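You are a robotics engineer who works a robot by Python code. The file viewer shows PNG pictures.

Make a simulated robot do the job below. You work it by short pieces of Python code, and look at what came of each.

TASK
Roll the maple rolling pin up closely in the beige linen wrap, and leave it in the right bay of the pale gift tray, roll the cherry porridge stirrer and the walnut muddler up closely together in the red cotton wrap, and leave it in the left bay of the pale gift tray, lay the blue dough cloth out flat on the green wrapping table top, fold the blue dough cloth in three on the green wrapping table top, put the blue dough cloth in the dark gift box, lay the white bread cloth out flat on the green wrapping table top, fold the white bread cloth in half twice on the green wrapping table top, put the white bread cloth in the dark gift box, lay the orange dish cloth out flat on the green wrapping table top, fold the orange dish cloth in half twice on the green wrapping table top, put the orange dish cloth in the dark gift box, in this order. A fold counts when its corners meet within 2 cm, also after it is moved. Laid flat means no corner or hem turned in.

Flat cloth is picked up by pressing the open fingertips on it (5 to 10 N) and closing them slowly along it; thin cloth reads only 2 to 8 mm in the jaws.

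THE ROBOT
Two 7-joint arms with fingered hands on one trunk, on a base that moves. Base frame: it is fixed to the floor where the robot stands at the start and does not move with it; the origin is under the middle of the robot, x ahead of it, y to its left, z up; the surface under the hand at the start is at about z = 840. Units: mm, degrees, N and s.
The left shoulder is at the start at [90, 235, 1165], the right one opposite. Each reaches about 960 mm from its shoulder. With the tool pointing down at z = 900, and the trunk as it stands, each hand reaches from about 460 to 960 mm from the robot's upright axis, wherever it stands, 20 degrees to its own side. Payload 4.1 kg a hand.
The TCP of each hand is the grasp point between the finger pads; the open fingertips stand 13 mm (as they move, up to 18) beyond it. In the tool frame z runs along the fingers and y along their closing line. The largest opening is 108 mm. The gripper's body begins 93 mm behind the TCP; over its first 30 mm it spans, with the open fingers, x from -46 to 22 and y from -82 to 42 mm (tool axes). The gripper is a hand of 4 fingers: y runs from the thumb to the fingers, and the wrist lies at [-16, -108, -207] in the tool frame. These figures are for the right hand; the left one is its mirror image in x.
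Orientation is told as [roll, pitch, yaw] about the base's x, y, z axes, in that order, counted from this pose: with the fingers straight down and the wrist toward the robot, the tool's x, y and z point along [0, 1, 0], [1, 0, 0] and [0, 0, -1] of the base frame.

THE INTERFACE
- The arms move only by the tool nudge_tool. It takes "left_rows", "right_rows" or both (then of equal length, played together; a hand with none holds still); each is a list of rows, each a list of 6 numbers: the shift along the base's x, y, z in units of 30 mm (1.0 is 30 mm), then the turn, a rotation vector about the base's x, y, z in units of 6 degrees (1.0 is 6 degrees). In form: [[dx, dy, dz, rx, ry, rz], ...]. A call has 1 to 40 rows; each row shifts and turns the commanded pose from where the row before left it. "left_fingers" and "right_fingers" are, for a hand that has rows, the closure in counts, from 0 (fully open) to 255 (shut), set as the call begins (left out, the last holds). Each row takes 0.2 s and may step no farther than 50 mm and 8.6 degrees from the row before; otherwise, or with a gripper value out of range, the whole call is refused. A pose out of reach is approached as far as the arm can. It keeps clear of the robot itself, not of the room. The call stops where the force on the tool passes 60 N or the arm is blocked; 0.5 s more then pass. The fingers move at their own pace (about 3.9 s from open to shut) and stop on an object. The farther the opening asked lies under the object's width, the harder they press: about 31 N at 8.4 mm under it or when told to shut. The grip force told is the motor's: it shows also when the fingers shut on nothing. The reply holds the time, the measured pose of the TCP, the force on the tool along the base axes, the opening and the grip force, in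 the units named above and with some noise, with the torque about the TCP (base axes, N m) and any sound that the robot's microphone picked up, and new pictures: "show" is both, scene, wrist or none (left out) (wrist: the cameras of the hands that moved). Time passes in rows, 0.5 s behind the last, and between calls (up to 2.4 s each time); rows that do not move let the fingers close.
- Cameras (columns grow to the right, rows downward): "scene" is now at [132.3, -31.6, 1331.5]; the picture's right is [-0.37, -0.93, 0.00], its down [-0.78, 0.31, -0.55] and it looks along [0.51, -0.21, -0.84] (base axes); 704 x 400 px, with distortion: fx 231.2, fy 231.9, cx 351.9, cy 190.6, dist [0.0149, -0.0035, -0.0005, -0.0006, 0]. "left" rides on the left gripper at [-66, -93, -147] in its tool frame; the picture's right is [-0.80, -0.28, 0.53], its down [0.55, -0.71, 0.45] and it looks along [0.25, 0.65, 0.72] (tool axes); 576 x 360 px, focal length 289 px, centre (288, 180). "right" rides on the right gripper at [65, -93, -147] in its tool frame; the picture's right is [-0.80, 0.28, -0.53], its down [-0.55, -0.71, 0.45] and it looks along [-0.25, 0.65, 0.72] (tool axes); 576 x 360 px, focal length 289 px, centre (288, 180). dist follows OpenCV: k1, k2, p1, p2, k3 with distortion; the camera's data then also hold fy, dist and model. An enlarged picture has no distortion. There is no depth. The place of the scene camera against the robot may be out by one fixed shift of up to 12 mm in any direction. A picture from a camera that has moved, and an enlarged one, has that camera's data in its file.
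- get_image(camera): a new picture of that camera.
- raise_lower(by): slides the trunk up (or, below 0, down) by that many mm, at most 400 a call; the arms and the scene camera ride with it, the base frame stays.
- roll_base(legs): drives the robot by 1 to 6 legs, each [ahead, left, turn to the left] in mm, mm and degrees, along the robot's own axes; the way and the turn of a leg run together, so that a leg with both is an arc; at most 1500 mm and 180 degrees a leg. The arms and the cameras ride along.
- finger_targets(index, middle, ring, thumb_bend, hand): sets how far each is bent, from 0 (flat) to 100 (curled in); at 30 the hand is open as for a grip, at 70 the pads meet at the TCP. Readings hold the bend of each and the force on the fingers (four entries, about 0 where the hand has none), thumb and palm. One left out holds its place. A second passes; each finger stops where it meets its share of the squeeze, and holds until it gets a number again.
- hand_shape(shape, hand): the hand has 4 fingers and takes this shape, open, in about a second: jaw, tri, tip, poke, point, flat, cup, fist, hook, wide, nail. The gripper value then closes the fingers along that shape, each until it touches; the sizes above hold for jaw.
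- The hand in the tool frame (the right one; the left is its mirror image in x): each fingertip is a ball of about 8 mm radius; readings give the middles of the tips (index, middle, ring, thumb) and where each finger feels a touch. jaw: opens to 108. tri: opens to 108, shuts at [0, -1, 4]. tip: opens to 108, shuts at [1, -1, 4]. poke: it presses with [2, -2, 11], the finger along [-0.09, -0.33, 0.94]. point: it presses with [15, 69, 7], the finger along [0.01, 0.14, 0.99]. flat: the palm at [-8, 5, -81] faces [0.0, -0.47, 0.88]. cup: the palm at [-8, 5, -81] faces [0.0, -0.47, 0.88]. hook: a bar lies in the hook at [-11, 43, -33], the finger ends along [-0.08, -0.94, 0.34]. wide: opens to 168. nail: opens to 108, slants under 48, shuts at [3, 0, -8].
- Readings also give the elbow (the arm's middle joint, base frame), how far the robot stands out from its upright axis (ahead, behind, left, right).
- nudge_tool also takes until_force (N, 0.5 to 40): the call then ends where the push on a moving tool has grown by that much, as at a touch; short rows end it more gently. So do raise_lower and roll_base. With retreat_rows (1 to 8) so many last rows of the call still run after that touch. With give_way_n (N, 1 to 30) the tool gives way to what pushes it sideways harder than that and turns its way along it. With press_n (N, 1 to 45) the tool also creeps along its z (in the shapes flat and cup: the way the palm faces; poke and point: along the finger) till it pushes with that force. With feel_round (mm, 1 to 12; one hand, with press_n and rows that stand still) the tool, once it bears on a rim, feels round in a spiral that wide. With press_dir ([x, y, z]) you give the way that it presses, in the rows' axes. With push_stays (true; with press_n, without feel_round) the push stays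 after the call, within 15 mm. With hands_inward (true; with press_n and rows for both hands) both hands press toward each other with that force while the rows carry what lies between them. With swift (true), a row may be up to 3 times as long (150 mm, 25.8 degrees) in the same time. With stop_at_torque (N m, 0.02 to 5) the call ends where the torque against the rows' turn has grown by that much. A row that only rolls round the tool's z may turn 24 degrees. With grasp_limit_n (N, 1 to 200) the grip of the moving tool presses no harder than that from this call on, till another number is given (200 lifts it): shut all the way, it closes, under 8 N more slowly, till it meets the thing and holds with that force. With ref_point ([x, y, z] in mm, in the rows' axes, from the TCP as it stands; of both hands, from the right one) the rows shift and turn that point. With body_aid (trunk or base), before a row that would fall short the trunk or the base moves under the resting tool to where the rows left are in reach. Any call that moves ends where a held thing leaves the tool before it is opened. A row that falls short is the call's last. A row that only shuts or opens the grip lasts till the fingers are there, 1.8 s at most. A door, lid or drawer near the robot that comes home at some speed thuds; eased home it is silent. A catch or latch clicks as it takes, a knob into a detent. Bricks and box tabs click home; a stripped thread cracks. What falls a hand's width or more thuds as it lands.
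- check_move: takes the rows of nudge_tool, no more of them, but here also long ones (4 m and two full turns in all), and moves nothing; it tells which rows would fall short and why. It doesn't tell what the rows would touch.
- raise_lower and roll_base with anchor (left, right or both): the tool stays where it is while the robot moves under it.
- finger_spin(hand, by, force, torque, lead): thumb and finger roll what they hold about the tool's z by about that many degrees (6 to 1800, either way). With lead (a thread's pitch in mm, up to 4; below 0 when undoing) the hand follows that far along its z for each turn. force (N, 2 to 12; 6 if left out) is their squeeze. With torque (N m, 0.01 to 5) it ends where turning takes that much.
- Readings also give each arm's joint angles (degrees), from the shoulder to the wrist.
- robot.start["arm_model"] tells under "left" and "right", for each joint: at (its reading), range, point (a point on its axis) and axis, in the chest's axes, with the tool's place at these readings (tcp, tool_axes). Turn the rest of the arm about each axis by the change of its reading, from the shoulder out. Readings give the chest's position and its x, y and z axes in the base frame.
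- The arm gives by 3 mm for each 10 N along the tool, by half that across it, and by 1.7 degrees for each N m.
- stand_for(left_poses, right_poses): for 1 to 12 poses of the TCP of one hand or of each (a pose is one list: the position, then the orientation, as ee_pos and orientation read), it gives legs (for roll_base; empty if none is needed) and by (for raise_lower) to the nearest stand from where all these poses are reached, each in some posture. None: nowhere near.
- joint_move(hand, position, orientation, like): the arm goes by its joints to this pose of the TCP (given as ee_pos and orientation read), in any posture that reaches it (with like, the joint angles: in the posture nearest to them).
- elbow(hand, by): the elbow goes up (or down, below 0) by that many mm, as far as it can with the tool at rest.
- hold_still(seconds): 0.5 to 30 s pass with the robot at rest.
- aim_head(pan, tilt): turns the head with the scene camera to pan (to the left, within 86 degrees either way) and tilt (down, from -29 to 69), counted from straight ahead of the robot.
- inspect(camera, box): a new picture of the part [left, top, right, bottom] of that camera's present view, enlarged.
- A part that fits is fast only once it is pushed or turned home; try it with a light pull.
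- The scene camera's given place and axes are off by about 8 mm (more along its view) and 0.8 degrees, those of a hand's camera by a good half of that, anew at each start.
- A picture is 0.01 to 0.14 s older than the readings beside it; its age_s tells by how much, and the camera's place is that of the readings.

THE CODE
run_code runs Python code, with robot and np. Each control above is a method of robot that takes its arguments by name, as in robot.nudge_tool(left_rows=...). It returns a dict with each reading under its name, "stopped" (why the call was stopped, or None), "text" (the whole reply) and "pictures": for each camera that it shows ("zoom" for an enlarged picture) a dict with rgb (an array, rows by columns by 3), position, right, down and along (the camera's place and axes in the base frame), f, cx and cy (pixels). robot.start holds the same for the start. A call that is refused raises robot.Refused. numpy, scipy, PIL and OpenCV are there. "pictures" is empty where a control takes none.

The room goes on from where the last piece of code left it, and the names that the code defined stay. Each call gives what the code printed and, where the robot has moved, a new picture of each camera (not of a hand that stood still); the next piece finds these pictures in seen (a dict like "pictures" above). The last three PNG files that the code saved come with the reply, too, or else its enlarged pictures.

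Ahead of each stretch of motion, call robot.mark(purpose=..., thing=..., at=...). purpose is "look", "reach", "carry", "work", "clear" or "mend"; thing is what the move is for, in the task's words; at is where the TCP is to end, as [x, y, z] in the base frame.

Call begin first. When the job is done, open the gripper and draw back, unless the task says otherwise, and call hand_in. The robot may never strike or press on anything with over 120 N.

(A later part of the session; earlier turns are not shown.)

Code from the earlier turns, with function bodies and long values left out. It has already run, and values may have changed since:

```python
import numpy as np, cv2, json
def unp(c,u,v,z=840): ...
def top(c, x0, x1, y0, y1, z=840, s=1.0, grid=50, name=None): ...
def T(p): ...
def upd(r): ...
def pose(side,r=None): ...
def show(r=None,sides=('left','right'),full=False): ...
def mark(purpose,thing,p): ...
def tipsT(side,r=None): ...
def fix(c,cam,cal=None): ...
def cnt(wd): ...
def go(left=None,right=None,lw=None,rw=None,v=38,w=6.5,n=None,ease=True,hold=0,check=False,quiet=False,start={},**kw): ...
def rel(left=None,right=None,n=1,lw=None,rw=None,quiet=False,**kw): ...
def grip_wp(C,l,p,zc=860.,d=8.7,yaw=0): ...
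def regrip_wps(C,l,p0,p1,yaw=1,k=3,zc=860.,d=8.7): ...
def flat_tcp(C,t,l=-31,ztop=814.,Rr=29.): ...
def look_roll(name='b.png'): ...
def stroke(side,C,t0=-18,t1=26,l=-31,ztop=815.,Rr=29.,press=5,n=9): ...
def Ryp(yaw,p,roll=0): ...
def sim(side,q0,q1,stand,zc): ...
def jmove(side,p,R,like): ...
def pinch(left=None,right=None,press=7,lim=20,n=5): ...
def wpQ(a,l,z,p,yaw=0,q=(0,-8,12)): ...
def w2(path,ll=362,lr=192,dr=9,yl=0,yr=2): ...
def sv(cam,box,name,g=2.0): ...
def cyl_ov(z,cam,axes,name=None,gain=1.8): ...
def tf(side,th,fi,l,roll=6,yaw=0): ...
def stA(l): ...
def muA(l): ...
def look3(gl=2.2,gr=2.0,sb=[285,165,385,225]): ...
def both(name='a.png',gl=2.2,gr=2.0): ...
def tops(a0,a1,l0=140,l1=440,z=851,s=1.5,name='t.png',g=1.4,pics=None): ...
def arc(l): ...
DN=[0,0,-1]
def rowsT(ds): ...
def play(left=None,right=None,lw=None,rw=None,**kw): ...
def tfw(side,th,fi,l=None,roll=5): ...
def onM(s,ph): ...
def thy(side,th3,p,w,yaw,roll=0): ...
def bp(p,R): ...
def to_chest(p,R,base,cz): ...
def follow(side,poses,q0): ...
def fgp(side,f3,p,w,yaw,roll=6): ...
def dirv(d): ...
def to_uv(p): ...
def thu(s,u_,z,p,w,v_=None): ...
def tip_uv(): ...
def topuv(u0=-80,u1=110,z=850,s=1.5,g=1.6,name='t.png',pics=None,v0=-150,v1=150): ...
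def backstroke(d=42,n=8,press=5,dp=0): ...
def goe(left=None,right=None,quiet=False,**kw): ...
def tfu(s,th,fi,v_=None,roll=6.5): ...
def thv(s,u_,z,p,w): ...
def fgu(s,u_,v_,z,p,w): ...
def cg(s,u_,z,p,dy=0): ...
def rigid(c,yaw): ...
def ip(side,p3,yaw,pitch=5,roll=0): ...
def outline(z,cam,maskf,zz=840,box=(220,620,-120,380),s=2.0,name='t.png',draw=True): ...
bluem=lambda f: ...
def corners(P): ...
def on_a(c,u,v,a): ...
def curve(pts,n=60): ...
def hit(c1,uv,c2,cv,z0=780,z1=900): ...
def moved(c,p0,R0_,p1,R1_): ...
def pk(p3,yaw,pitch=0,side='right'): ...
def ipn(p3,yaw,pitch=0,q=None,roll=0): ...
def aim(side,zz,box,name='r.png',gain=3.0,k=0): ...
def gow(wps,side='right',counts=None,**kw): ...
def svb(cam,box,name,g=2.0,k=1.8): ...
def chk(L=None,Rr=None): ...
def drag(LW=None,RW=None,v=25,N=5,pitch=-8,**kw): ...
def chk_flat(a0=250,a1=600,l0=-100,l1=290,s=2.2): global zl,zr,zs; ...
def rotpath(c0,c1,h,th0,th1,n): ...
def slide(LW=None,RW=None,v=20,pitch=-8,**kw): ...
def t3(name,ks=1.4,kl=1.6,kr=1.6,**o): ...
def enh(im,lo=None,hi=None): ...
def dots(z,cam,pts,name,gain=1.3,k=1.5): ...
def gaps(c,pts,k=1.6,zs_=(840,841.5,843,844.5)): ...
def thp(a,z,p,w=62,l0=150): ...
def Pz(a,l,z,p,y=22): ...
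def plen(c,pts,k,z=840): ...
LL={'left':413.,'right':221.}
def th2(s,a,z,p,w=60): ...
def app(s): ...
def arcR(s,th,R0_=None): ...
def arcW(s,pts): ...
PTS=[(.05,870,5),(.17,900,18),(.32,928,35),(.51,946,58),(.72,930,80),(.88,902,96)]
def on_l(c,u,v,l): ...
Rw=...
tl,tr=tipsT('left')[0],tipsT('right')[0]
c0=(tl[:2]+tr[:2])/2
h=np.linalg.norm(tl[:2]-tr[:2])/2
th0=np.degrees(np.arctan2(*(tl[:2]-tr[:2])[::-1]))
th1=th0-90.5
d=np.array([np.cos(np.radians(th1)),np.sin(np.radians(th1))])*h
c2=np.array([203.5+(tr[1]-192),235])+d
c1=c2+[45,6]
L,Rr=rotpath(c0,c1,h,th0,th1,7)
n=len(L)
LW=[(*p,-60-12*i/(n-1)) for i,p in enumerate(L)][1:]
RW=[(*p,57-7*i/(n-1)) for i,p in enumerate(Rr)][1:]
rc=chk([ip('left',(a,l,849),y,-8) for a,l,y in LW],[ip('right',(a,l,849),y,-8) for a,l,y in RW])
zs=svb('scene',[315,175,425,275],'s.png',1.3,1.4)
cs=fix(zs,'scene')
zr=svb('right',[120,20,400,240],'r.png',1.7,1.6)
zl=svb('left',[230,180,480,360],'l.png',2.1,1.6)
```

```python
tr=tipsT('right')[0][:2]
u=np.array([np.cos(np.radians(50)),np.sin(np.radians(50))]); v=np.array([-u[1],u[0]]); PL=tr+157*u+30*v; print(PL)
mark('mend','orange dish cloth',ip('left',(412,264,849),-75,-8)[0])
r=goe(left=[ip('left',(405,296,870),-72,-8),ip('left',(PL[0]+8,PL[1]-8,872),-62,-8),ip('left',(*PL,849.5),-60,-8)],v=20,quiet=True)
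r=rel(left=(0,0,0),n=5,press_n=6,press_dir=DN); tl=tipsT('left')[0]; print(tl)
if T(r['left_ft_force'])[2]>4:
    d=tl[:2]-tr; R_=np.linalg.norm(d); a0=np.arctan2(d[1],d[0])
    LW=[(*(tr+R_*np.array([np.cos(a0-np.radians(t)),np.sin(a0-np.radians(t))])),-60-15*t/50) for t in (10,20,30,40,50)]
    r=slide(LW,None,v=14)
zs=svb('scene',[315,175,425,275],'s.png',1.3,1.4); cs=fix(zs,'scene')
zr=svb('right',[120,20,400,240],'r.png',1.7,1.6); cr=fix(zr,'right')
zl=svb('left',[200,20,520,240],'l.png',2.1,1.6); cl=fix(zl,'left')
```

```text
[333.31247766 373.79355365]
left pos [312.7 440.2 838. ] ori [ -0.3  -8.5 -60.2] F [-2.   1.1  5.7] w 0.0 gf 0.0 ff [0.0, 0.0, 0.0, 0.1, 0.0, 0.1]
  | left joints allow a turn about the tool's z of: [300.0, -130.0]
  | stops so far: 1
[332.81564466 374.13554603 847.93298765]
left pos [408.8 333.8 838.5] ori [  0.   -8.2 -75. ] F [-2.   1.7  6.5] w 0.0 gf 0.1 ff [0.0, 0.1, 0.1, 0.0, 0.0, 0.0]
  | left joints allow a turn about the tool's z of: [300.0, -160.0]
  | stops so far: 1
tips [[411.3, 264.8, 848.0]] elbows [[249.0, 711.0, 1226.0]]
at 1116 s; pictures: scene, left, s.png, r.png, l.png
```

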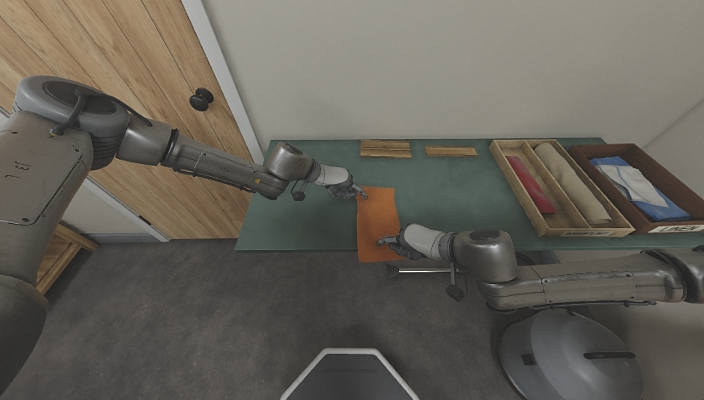

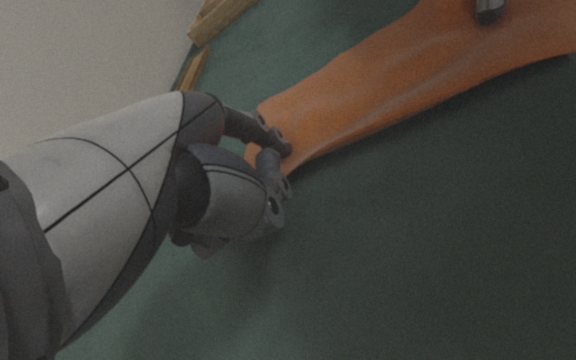

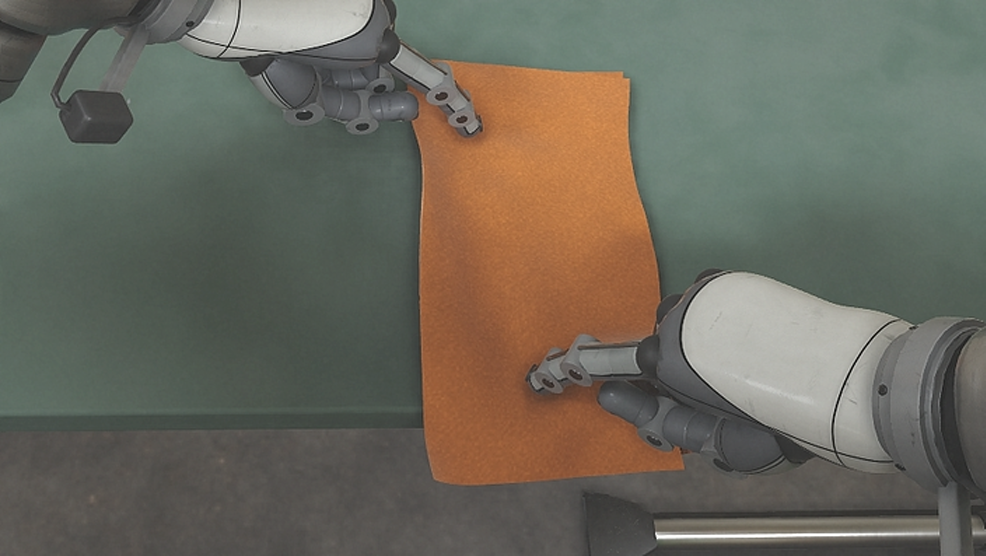

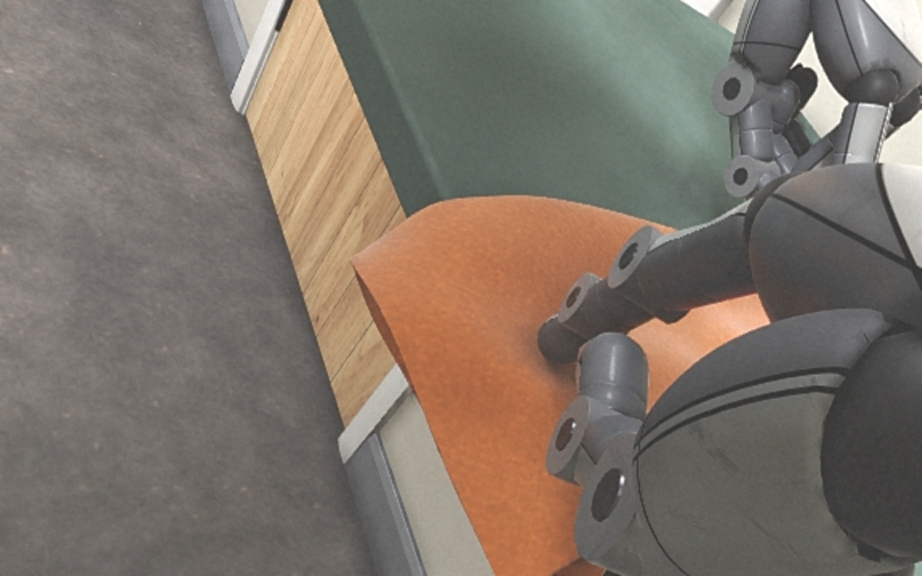

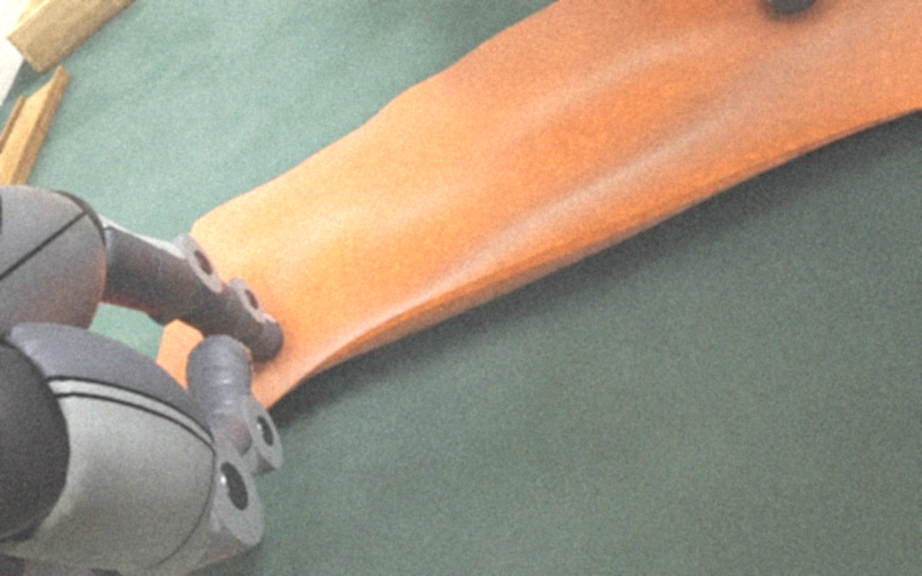

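```python
print('far corners',unp(cs,623/1.4,71/1.4,840).round(1),unp(cs,629/1.4,78/1.4,841.5).round(1))
t3('near spine',s=(434,480),r=(351,260))
zr=svb('right',[190,120,350,280],'r.png',1.7,1.6); cr=fix(zr,'right')
top(cs,190,480,140,330,z=841,s=3.0,grid=10,name='t.png');
```

```text
far corners [456.9 170.  840. ] [450.2 167.5 841.5]
near spine [218.2 287.9 813.8] [[0.8, -2.9], [-4.1, -0.4]]
at 1116 s; pictures: r.png, t.png
```

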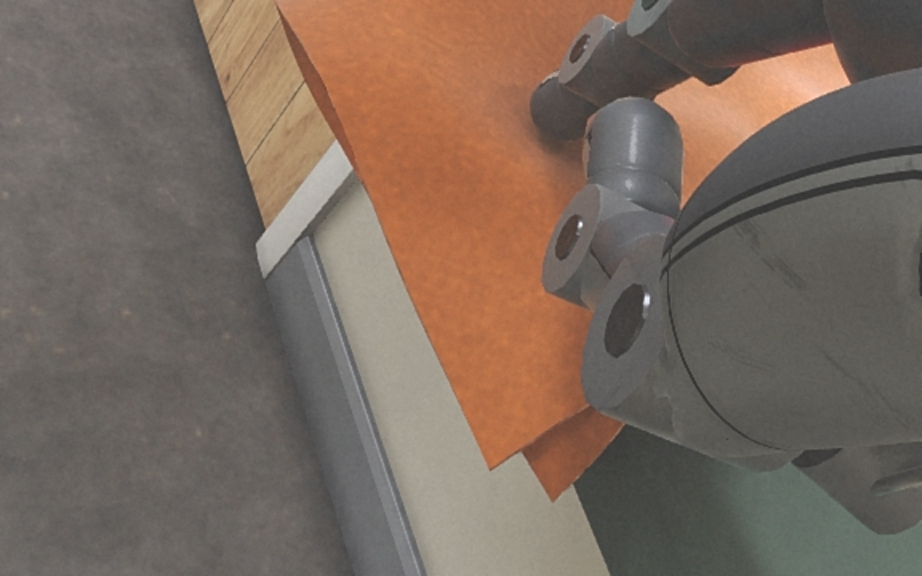

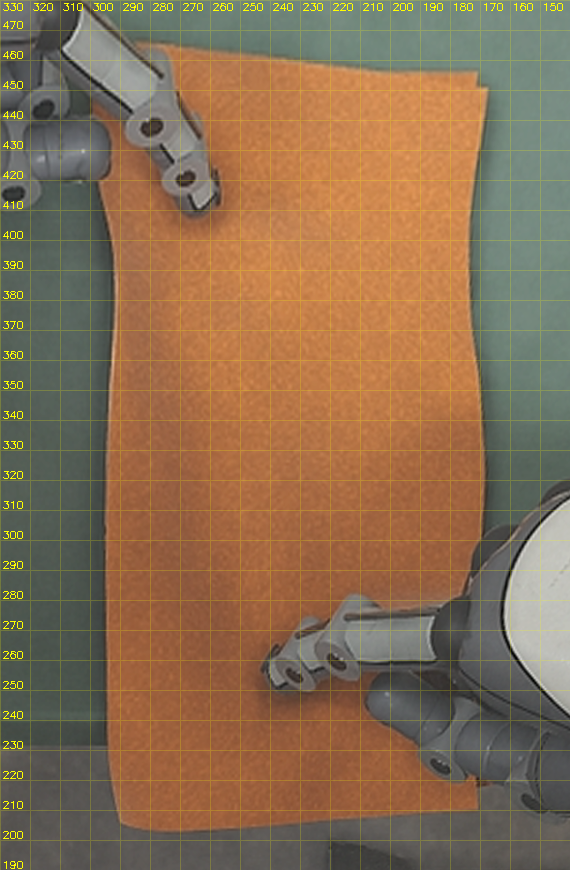

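```python
t3('near top corner',s=(683,470),r=(490,470)); print([on_l(cr,553/1.6,501/1.6,l).round().tolist() for l in (166,170)])
LL['right']=215.
W1=[ip('right',(254,232,866),48,-8),(np.array([215,185,905.]),Ryp(26,-22))]; W2=app('right')[1]
mark('reach','orange dish cloth',W2[-1][0])
r=goe(right=W1,v=22,quiet=True)
r=upd(robot.hand_shape(shape='jaw',hand='right'))
r=goe(right=W2,rw=64,v=20,w=6,hold=1,grasp_limit_n=12)
zr=svb('right',[120,160,400,340],'r.png',2.2,1.6); cr=fix(zr,'right')
zs=svb('scene',[335,175,425,275],'s.png',1.3,1.4); cs=fix(zs,'scene')
```

```text
near top corner [215.5 167.3 830.2] [[1.4, -2.2], [-6.4, -1.7]]
[[259.0, 166.0, 797.0], [275.0, 170.0, 779.0]]
right pos [209.6 212.5 832.4] ori [  0.6 -66.   21.3] F [ 3.1 -1.2 -1.1] w 64.2 gf 0.0 ff [0.1, 0.0, 0.1, 0.0, 0.0, 0.0]
  | right joints allow a turn about the tool's z of: [170.0, -240.0]
  | stops so far: 1
at 1121 s; pictures: scene, right, r.png, s.png
```

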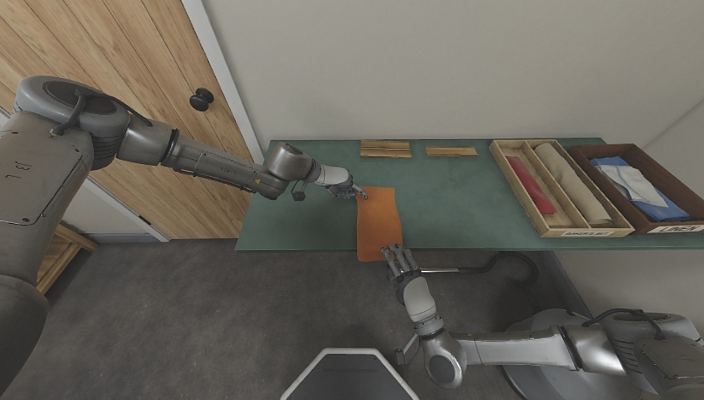

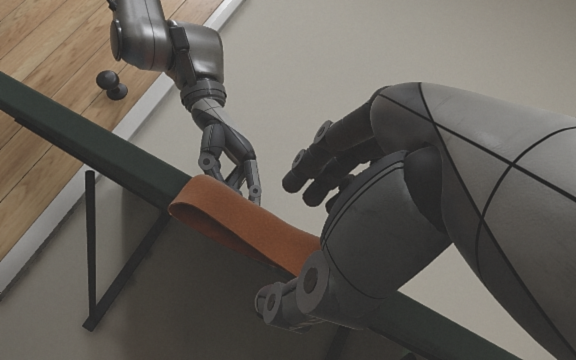

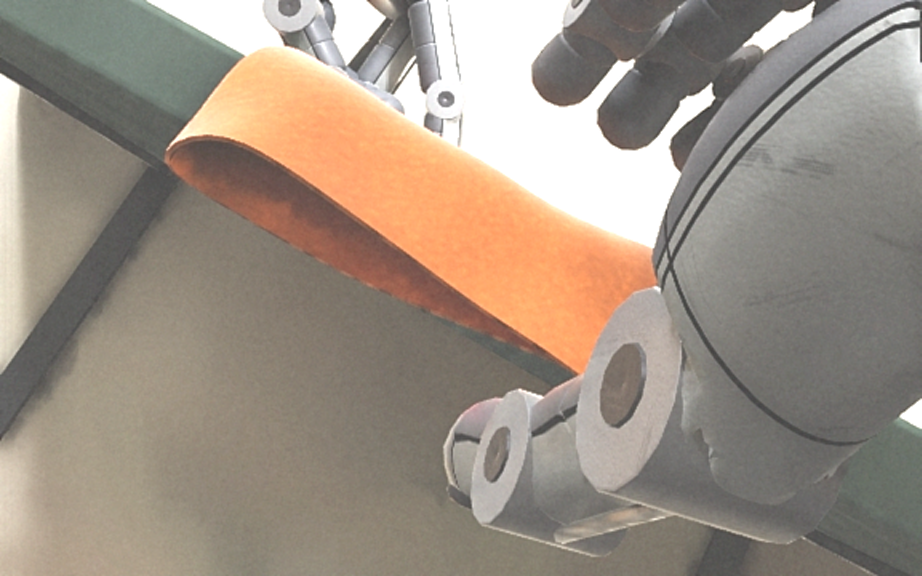

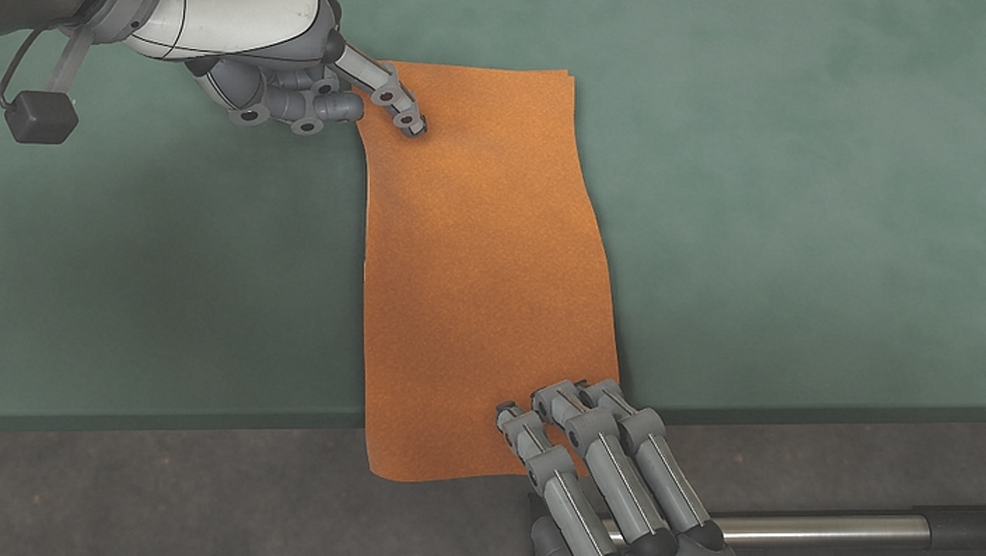

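```python
print(on_a(cr,520/1.6,347/1.6,228).round())
s='right'
W=[th2(s,207,793,-66,64),th2(s,241,793,-66,64),th2(s,239,800,-66,64),th2(s,231,808,-66,64),th2(s,226,817,-65,64),th2(s,223,826,-64,64)]
mark('reach','orange dish cloth',(225,216.5,848))
r=goe(right=W,v=8,quiet=True)
zr0=svb('right',[160,200,360,340],'r0.png',2.2,1.6)
G={'right':(np.array([225,216.5,848.]),Ryp(22,-62))}
r=go(right=[G['right']],rw=0,n=11,ease=False,hold=3,grasp_limit_n=12)
zs=svb('scene',[335,175,425,275],'s.png',1.3,1.4); cs=fix(zs,'scene')
zr=svb('right',[160,150,360,290],'r.png',2.2,1.6); cr=fix(zr,'right')
```

```text
[228. 208. 810.]
right pos [224.6 217.4 847.4] ori [ -0.1 -61.7  22. ] F [ 4.1 -0.2 -0.9] w 0.0 gf 12.0 ff [0.0, 0.0, 0.0, 0.1, 0.1, 0.0]
  | right joints allow a turn about the tool's z of: [170.0, -250.0]
  | stops so far: 1
at 1128 s; pictures: scene, right, r0.png, s.png, r.png
```

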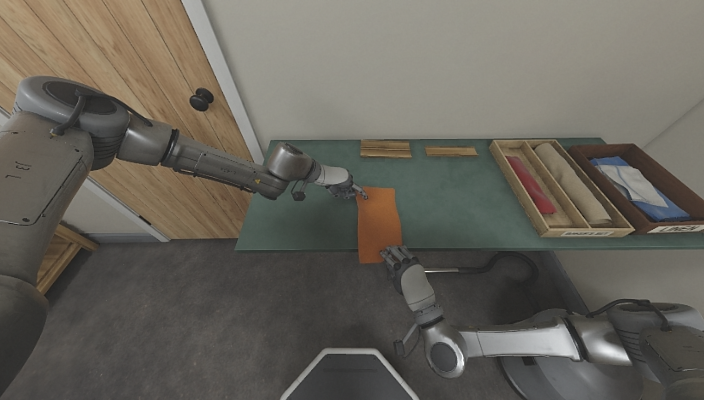

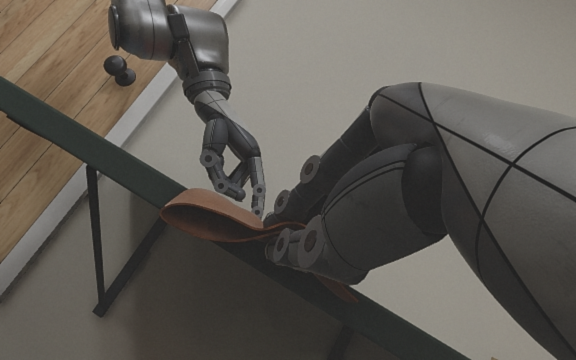

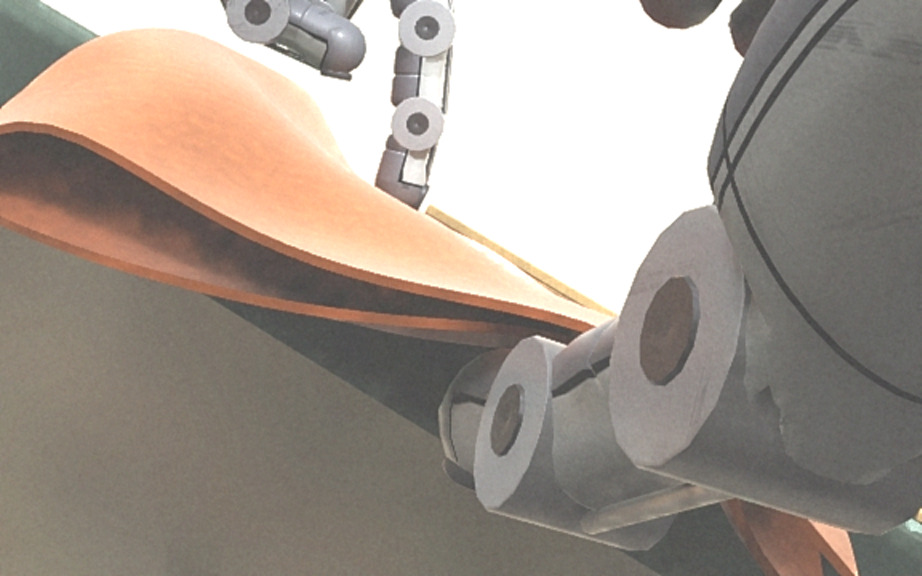

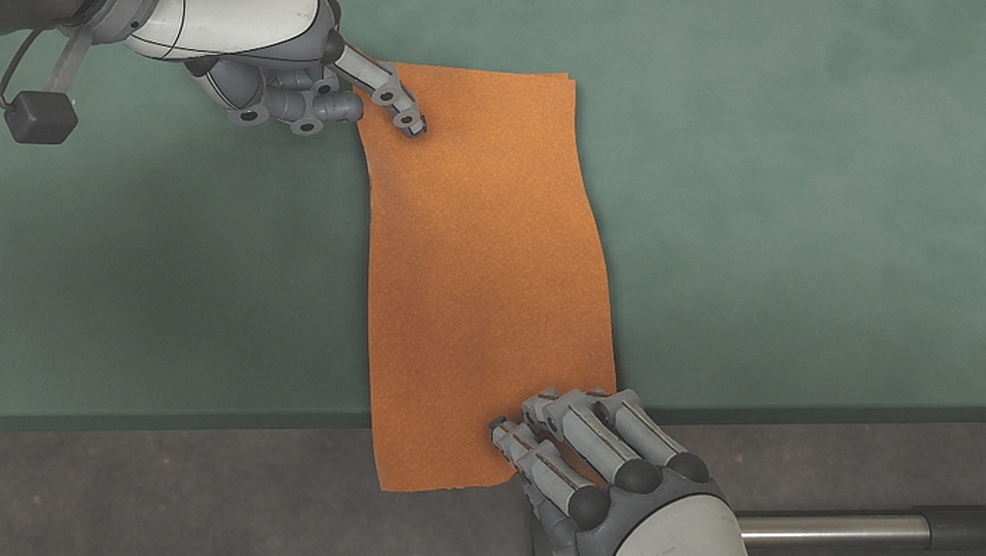

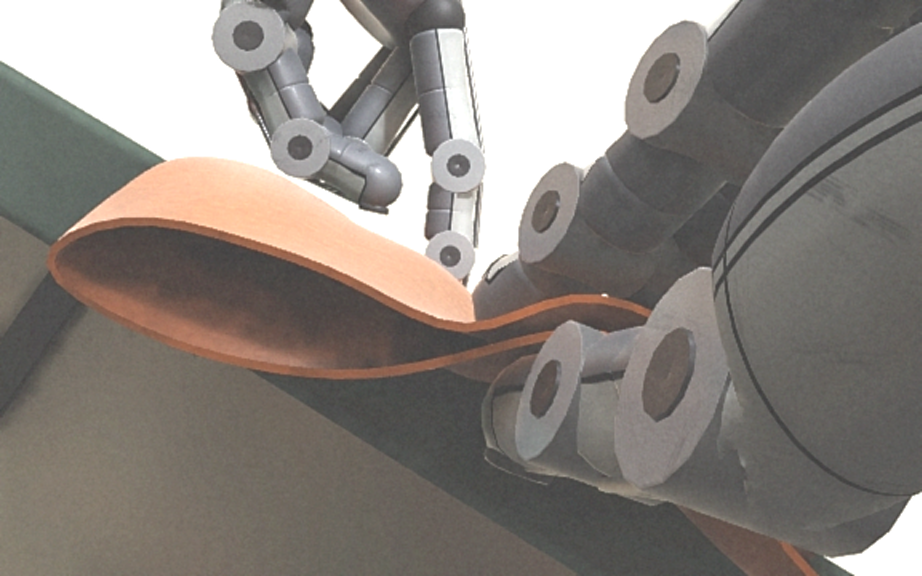

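```python
END={'right':425.}; LS={'right':218.}
Rw=arcW('right',PTS)
pl=pose('left')
Lw=[pl,pl,pl,ip('left',(413,275,868),-75,-8),ip('left',(425,335,905),-78,-8),ip('left',(440,385,925),-82,-8)]
rc=chk(Lw,Rw)
mark('work','orange dish cloth',(425,218,872))
if 'every row is in reach' in rc['text']:
    r=go(left=Lw,right=Rw,v=17,w=6,hold=1)
zs=svb('scene',[340,150,425,240],'s.png',1.3,1.4); cs=fix(zs,'scene')
zr=svb('right',[100,100,400,360],'r.png',1.7,1.6); cr=fix(zr,'right')
zl=svb('left',[200,0,480,220],'l.png',2.1,1.6); cl=fix(zl,'left')
```

```text
every row is in reach
left pos [446.  455.1 912.8] ori [  0.1  -7.5 -81.8] F [-0.6 -0.9  1.1] w 103.7 gf 0.0 ff [0.0, 0.0, 0.1, 0.0, 0.0, 0.0]
right pos [401.9 218.2 901.6] ori [25.8 31.5 12.1] F [1.3 1.3 0.1] w 0.0 gf 11.8 ff [0.0, 0.1, 0.1, 0.1, 0.0, 0.0]
  | left joints allow a turn about the tool's z of: [360.0, -180.0]
  | right joints allow a turn about the tool's z of: [130.0, -120.0]
  | stops so far: 1
at 1132 s; pictures: scene, right, left, s.png, r.png, l.png
```

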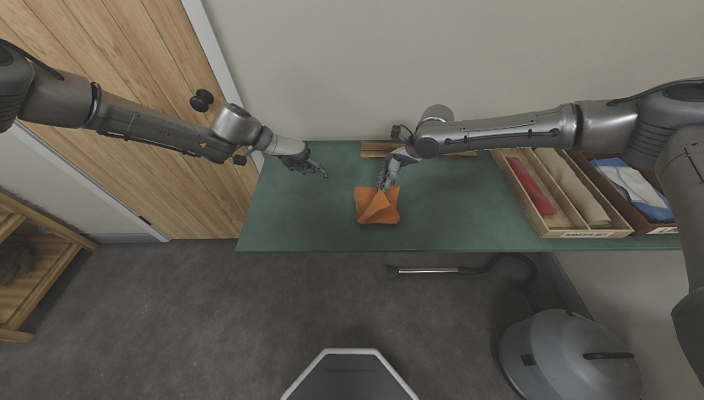

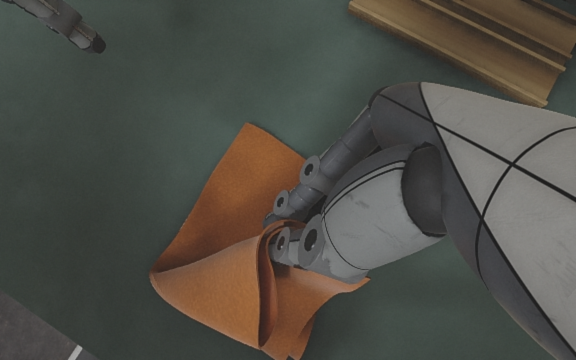

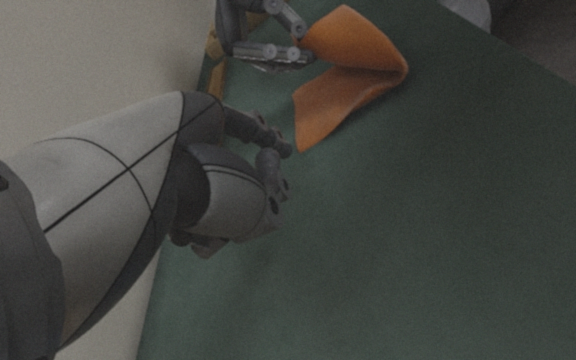

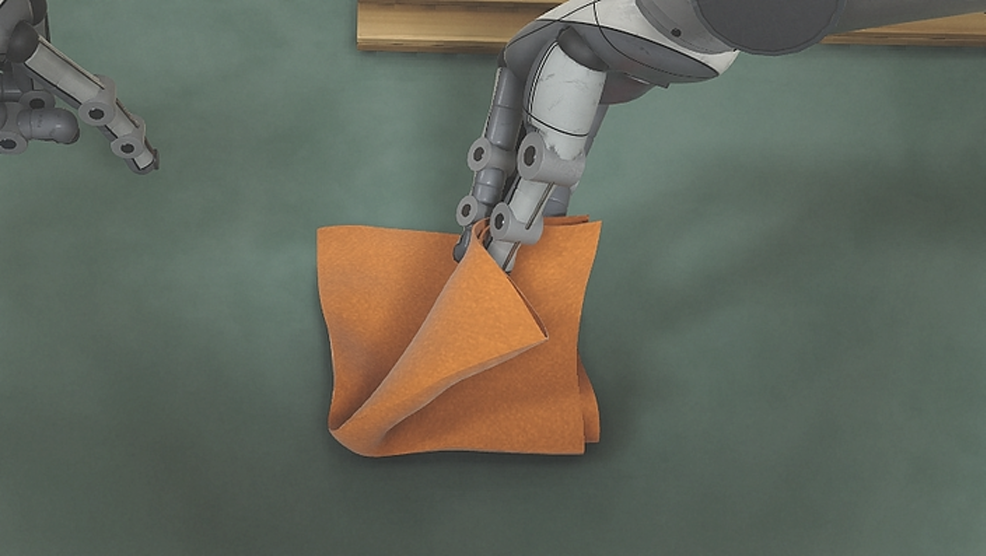

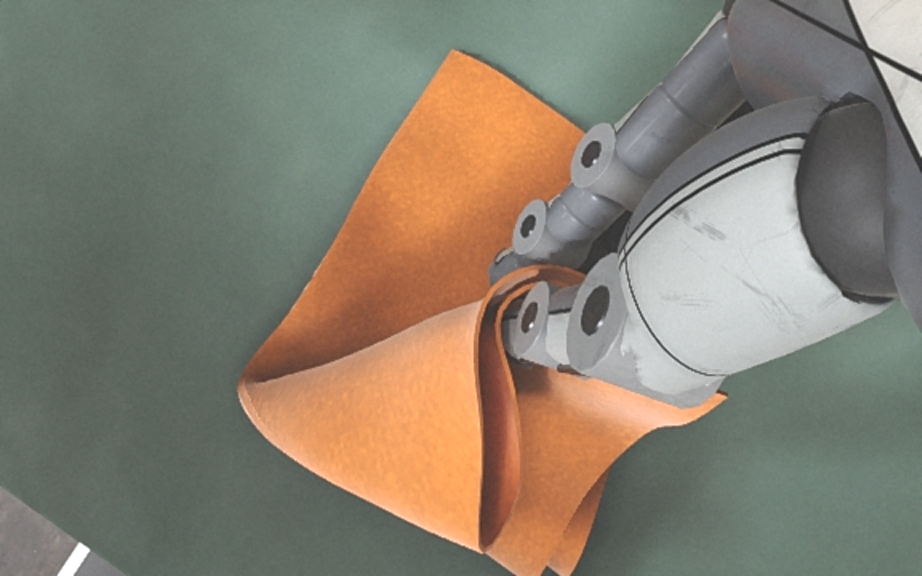

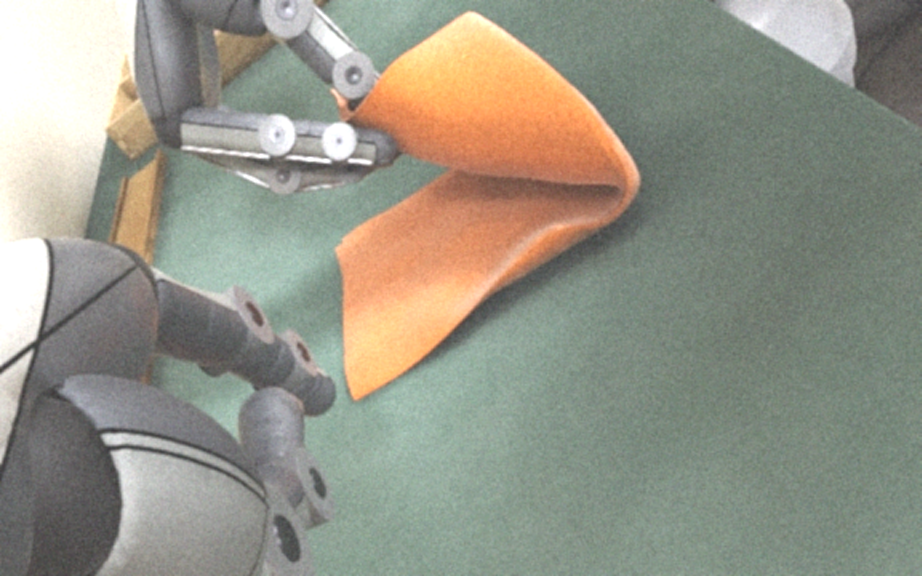

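```python
K=t3('ear tip',s=(548,338),r=(484,553),l=(471,13))
S_=t3('crease spine end',s=(330,430),r=(238,385))
cv=curve([np.array(p)/1.6 for p in [(471,13),(530,55),(575,100),(615,140),(637,175)]])
for uv in [(520,352),(480,372),(440,393),(410,418),(385,442)]: print('spine edge',hit(cs,np.array(uv)/1.4,cl,cv,838,940))
print('far',unp(cl,340/1.6,247/1.6,840).round(1),unp(cs,317/1.4,228/1.4,842).round(1))
t3('held outer',s=(601,221),r=(728,398)); t3('held inner',s=(588,216),r=(720,392))
print([unp(cs,u/1.4,v/1.4,848).round(0) for u,v in [(584,453),(599,442),(375,456)]])
show(full=True)
```

```text
ear tip [342.1 199.7 910.8] [[-0.4, -1.4], [2.9, -3.9], [3.0, -2.4]]
crease spine end [323.7 295.6 860.7] [[1.7, 0.7], [-1.4, -1.7]]
spine edge (array([339.3, 211.3, 902.5]), np.float64(0.4))
spine edge (array([333.9, 229.1, 894.5]), np.float64(0.3))
spine edge (array([329.4, 246.7, 884. ]), np.float64(0.3))
spine edge (array([324.9, 259.8, 870. ]), np.float64(0.2))
spine edge (array([321.1, 270.8, 855. ]), np.float64(0.1))
far [457.1 175.3 840. ] [463.  300.9 842. ]
held outer [403.6 167.7 918.2] [[1.0, -0.2], [-1.6, -0.9]]
held inner [403.9 172.7 921.9] [[3.5, -0.6], [-5.6, -3.3]]
[array([319., 176., 848.]), array([325., 168., 848.]), array([318., 275., 848.])]
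left pos [446.  455.1 912.8] ori [  0.1  -7.5 -81.8] F [-0.6 -0.9  1.1] w 103.7 gf 0.0 ff [0.0, 0.0, 0.1, 0.0, 0.0, 0.0]
   q [89.8, 54.7, -126.8, 90.5, 9.8, 26.1, 65.9] elbow [ 223.  754. 1312.] tips [[440.4, 387.0, 922.0], [453.6, 471.7, 972.8], [470.4, 477.5, 978.9], [439.0, 422.8, 947.2]]
right pos [401.9 218.2 901.6] ori [25.8 31.5 12.1] F [1.3 1.3 0.1] w 0.0 gf 11.8 ff [0.0, 0.1, 0.1, 0.1, 0.0, 0.0]
   q [77.4, 52.1, -92.2, 104.4, 89.7, -45.9, 67.6] elbow [ 220. -128. 1251.] tips [[401.4, 229.4, 900.3], [401.0, 212.3, 891.7], [401.8, 193.1, 890.4], [390.8, 218.8, 903.8]]
  | left joints allow a turn about the tool's z of: [360.0, -180.0]
  | right joints allow a turn about the tool's z of: [130.0, -120.0]
  | stops so far: 1
at 1132 s; pictures: none, as the robot has not moved
```

```python
Lw=[ip('left',(345,335,935),-55,-12),ip('left',(298,245,915),-30,-15),ip('left',(312,196,890),-25,-15)]
Lw2=[ip('left',(345,217,890),-25,-15),ip('left',(372,252,903),-28,-15),ip('left',(402,286,903),-35,-13),ip('left',(425,322,905),-45,-10)]
rc=chk(Lw+Lw2,None)
mark('mend','orange dish cloth',Lw2[-1][0])
if 'every row is in reach' in rc['text']:
    r=goe(left=Lw,v=28,w=7,quiet=True); print(r['stopped'],tipsT('left')[0].round(1),T(r['left_elbow']).round())
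    zs=svb('scene',[340,150,425,240],'s0.png',1.3,1.4)
    if not r['stopped']:
        r=goe(left=Lw2,v=12,hold=1)
zs=svb('scene',[340,150,425,240],'s.png',1.3,1.4); cs=fix(zs,'scene')
zr=svb('right',[100,100,400,360],'r.png',1.7,1.6); cr=fix(zr,'right')
```

```text
every row is in reach
None [311.2 196.  889.8] [ 217.  640. 1062.]
left pos [386.6 379.2 892.5] ori [ -0.3 -10.1 -45.1] F [-1.7 -0.3  0.8] w 103.7 gf 0.0 ff [0.0, 0.1, 0.0, 0.0, 0.1, 0.0]
  | left joints allow a turn about the tool's z of: [260.0, -120.0]
  | stops so far: 1
at 1142 s; pictures: scene, left, s0.png, s.png, r.png
```

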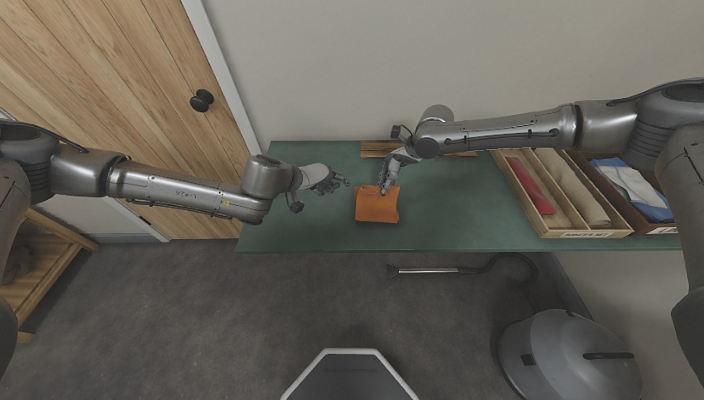

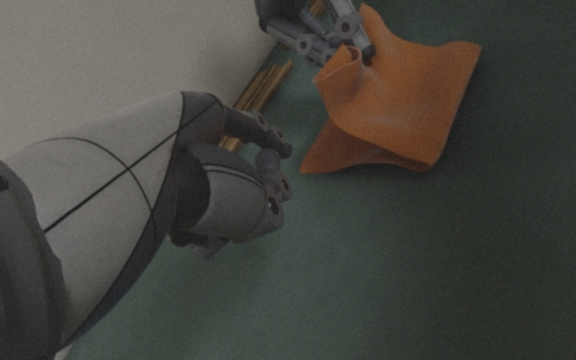

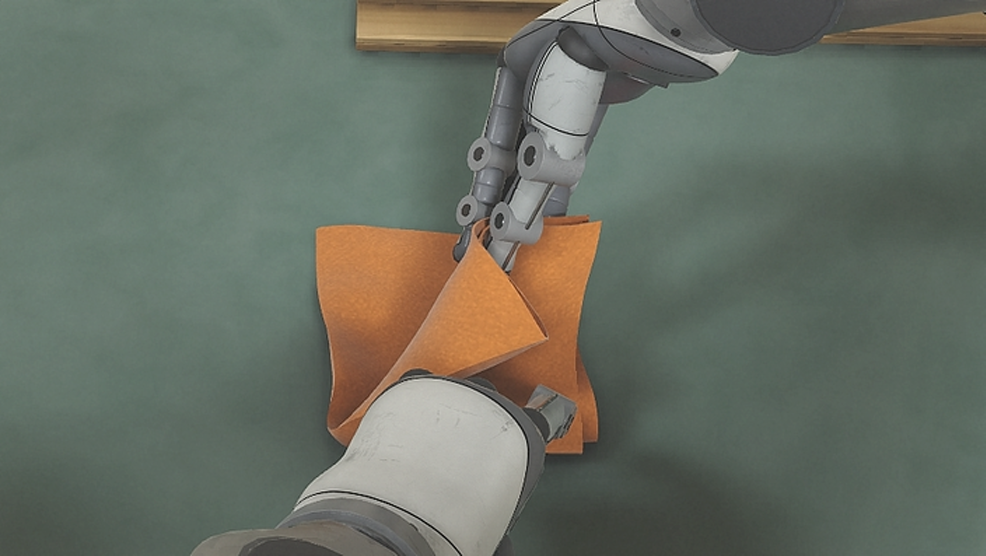

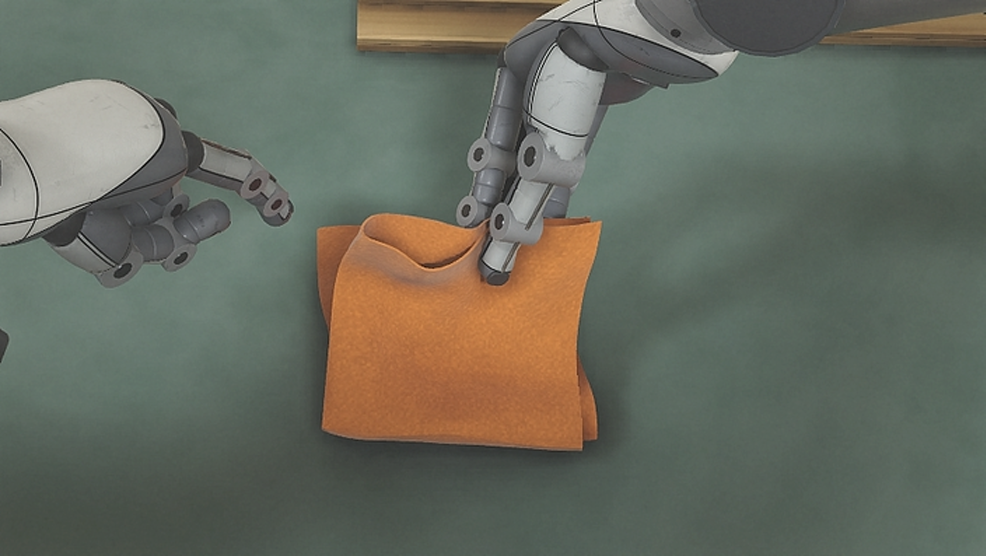

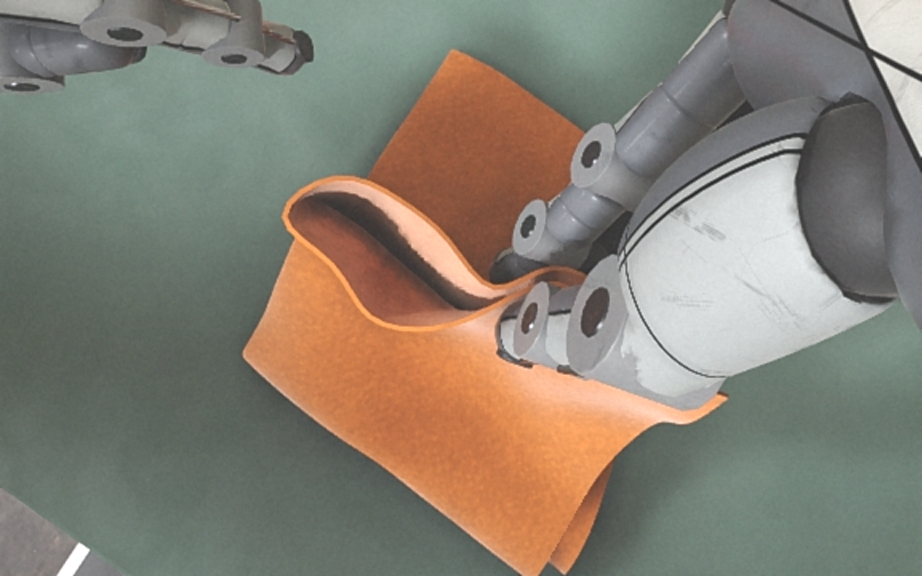

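```python
mark('work','orange dish cloth',(425,218,872))
r=go(right=[(np.array([416,218,885.]),arcR('right',104)),(np.array([425,218,872.]),arcR('right',110))],v=8,w=4,hold=1)
zs=svb('scene',[345,165,415,235],'s.png',1.3,1.4); cs=fix(zs,'scene')
zr=svb('right',[100,100,400,360],'r.png',1.7,1.6); cr=fix(zr,'right')
zl=svb('left',[270,0,510,200],'l.png',2.1,1.6); cl=fix(zl,'left')
```

```text
right pos [424.9 218.2 872.3] ori [30.2 45.5 14.4] F [3.1 1.2 0.6] w 0.0 gf 12.0 ff [0.1, 0.0, 0.0, 0.0, 0.0, 0.0]
  | right joints allow a turn about the tool's z of: [80.0, -80.0]
  | stops so far: 1
at 1143 s; pictures: scene, right, s.png, r.png, l.png
```

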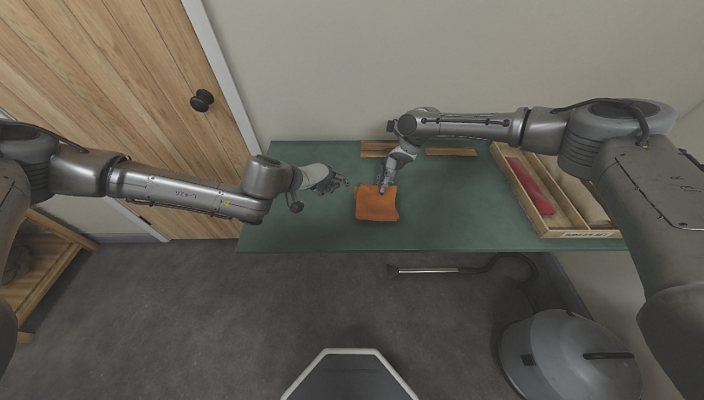

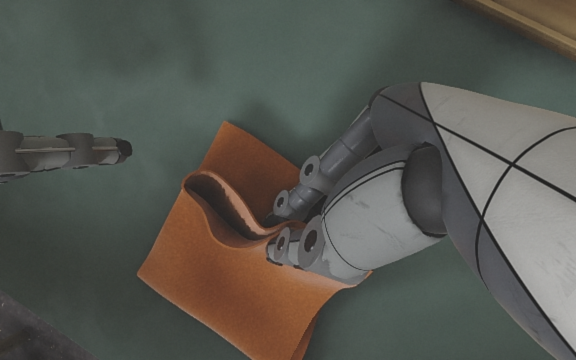

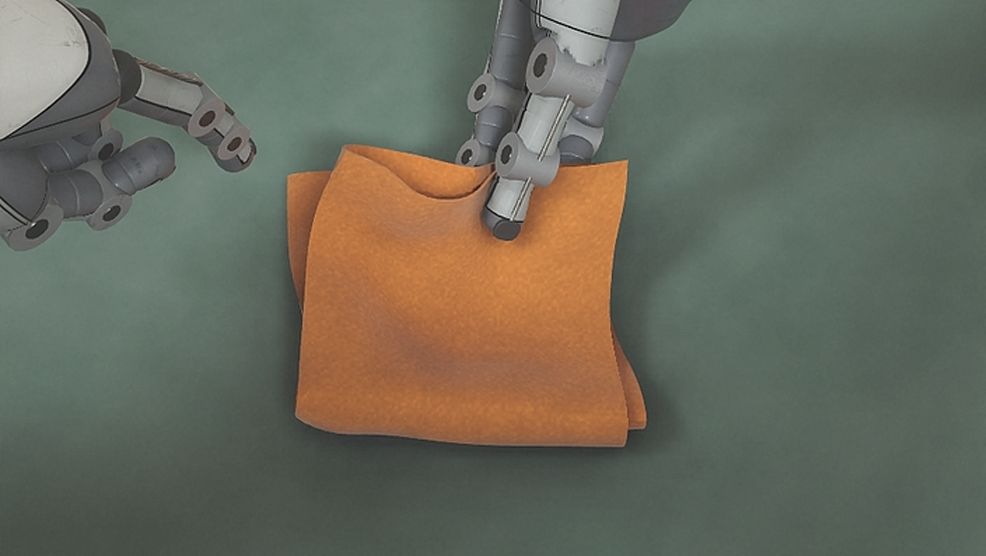

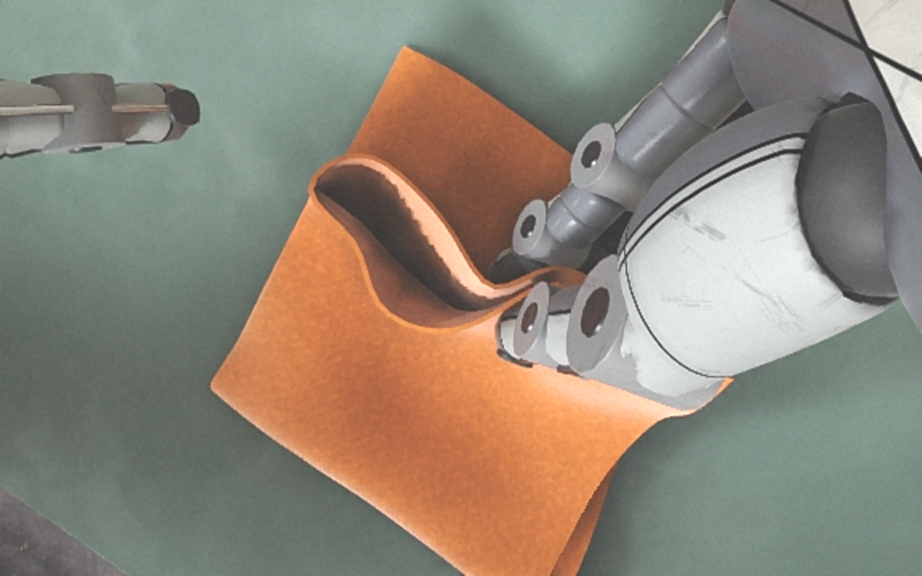

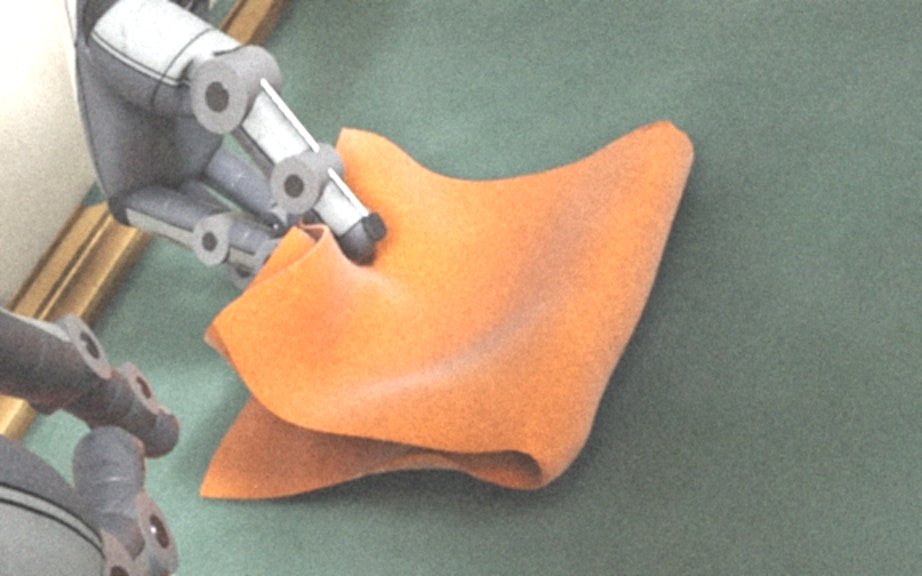

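```python
t3('held',s=(627,159),r=(733,378),l=(343,128))
t3('far-left',s=(288,175),r=(404,46),l=(200,496))
print('hem',unp(cr,570/1.6,152/1.6,841).round(1))
print([unp(cs,u/1.4,v/1.4,848).round(0) for u,v in [(626,446),(646,427),(297,415)]])
# outer hem edge of the flap in 3D
cv=curve([np.array(p)/1.6 for p in [(343,128),(385,137),(420,165),(470,181),(530,176),(585,159),(625,135),(668,121)]])
E=[hit(cs,np.array(uv)/1.4,cl,cv,838,900)[0] for uv in [(626,170),(620,220),(613,270),(611,320),(618,360),(626,400)]]; print(np.round(E).tolist())
```

```text
held [435.1 168.1 885.3] [[0.2, -0.6], [-0.9, -2.0], [1.3, -1.0]]
far-left [465.6 300.5 839.3] [[-0.2, -0.6], [0.7, 1.5], [-0.7, 0.6]]
hem [461.7 234.4 841. ]
[array([327., 177., 848.]), array([335., 168., 848.]), array([341., 299., 848.])]
[[431.0, 169.0, 882.0], [417.0, 171.0, 870.0], [401.0, 174.0, 858.0], [380.0, 177.0, 854.0], [361.0, 176.0, 854.0], [339.0, 177.0, 860.0]]
at 1143 s; pictures: none, as the robot has not moved
```

```python
r=go(right=[(np.array([429,218,871.]),arcR('right',110))],v=4,quiet=True)
p0=pose('right')[0]
mark('clear','orange dish cloth',p0+[45,-12,70])
r=go(right=[(p0+[5,-1,3],arcR('right',110))],rw=24,n=5,ease=False,quiet=True); print(r['stopped'])
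r=goe(right=[(p0+[36,-4,8],arcR('right',108)),(p0+[50,-8,35],arcR('right',100)),(p0+[45,-12,70],arcR('right',88))],v=13,w=5,hold=2)
zs=svb('scene',[345,165,415,235],'s.png',1.3,1.4); cs=fix(zs,'scene')
zr=svb('right',[100,140,400,360],'r.png',1.7,1.6); cr=fix(zr,'right')
zl=svb('left',[270,0,510,200],'l.png',2.1,1.6); cl=fix(zl,'left')
```

```text
None
right pos [474.3 206.3 939.9] ori [24.7 23.8 11.5] F [ 2.8 -0.4  0.1] w 26.0 gf 0.0 ff [0.0, 0.0, 0.1, 0.1, 0.1, 0.0]
  | right joints allow a turn about the tool's z of: [110.0, -90.0]
  | stops so far: 1
at 1149 s; pictures: scene, right, s.png, r.png, l.png
```

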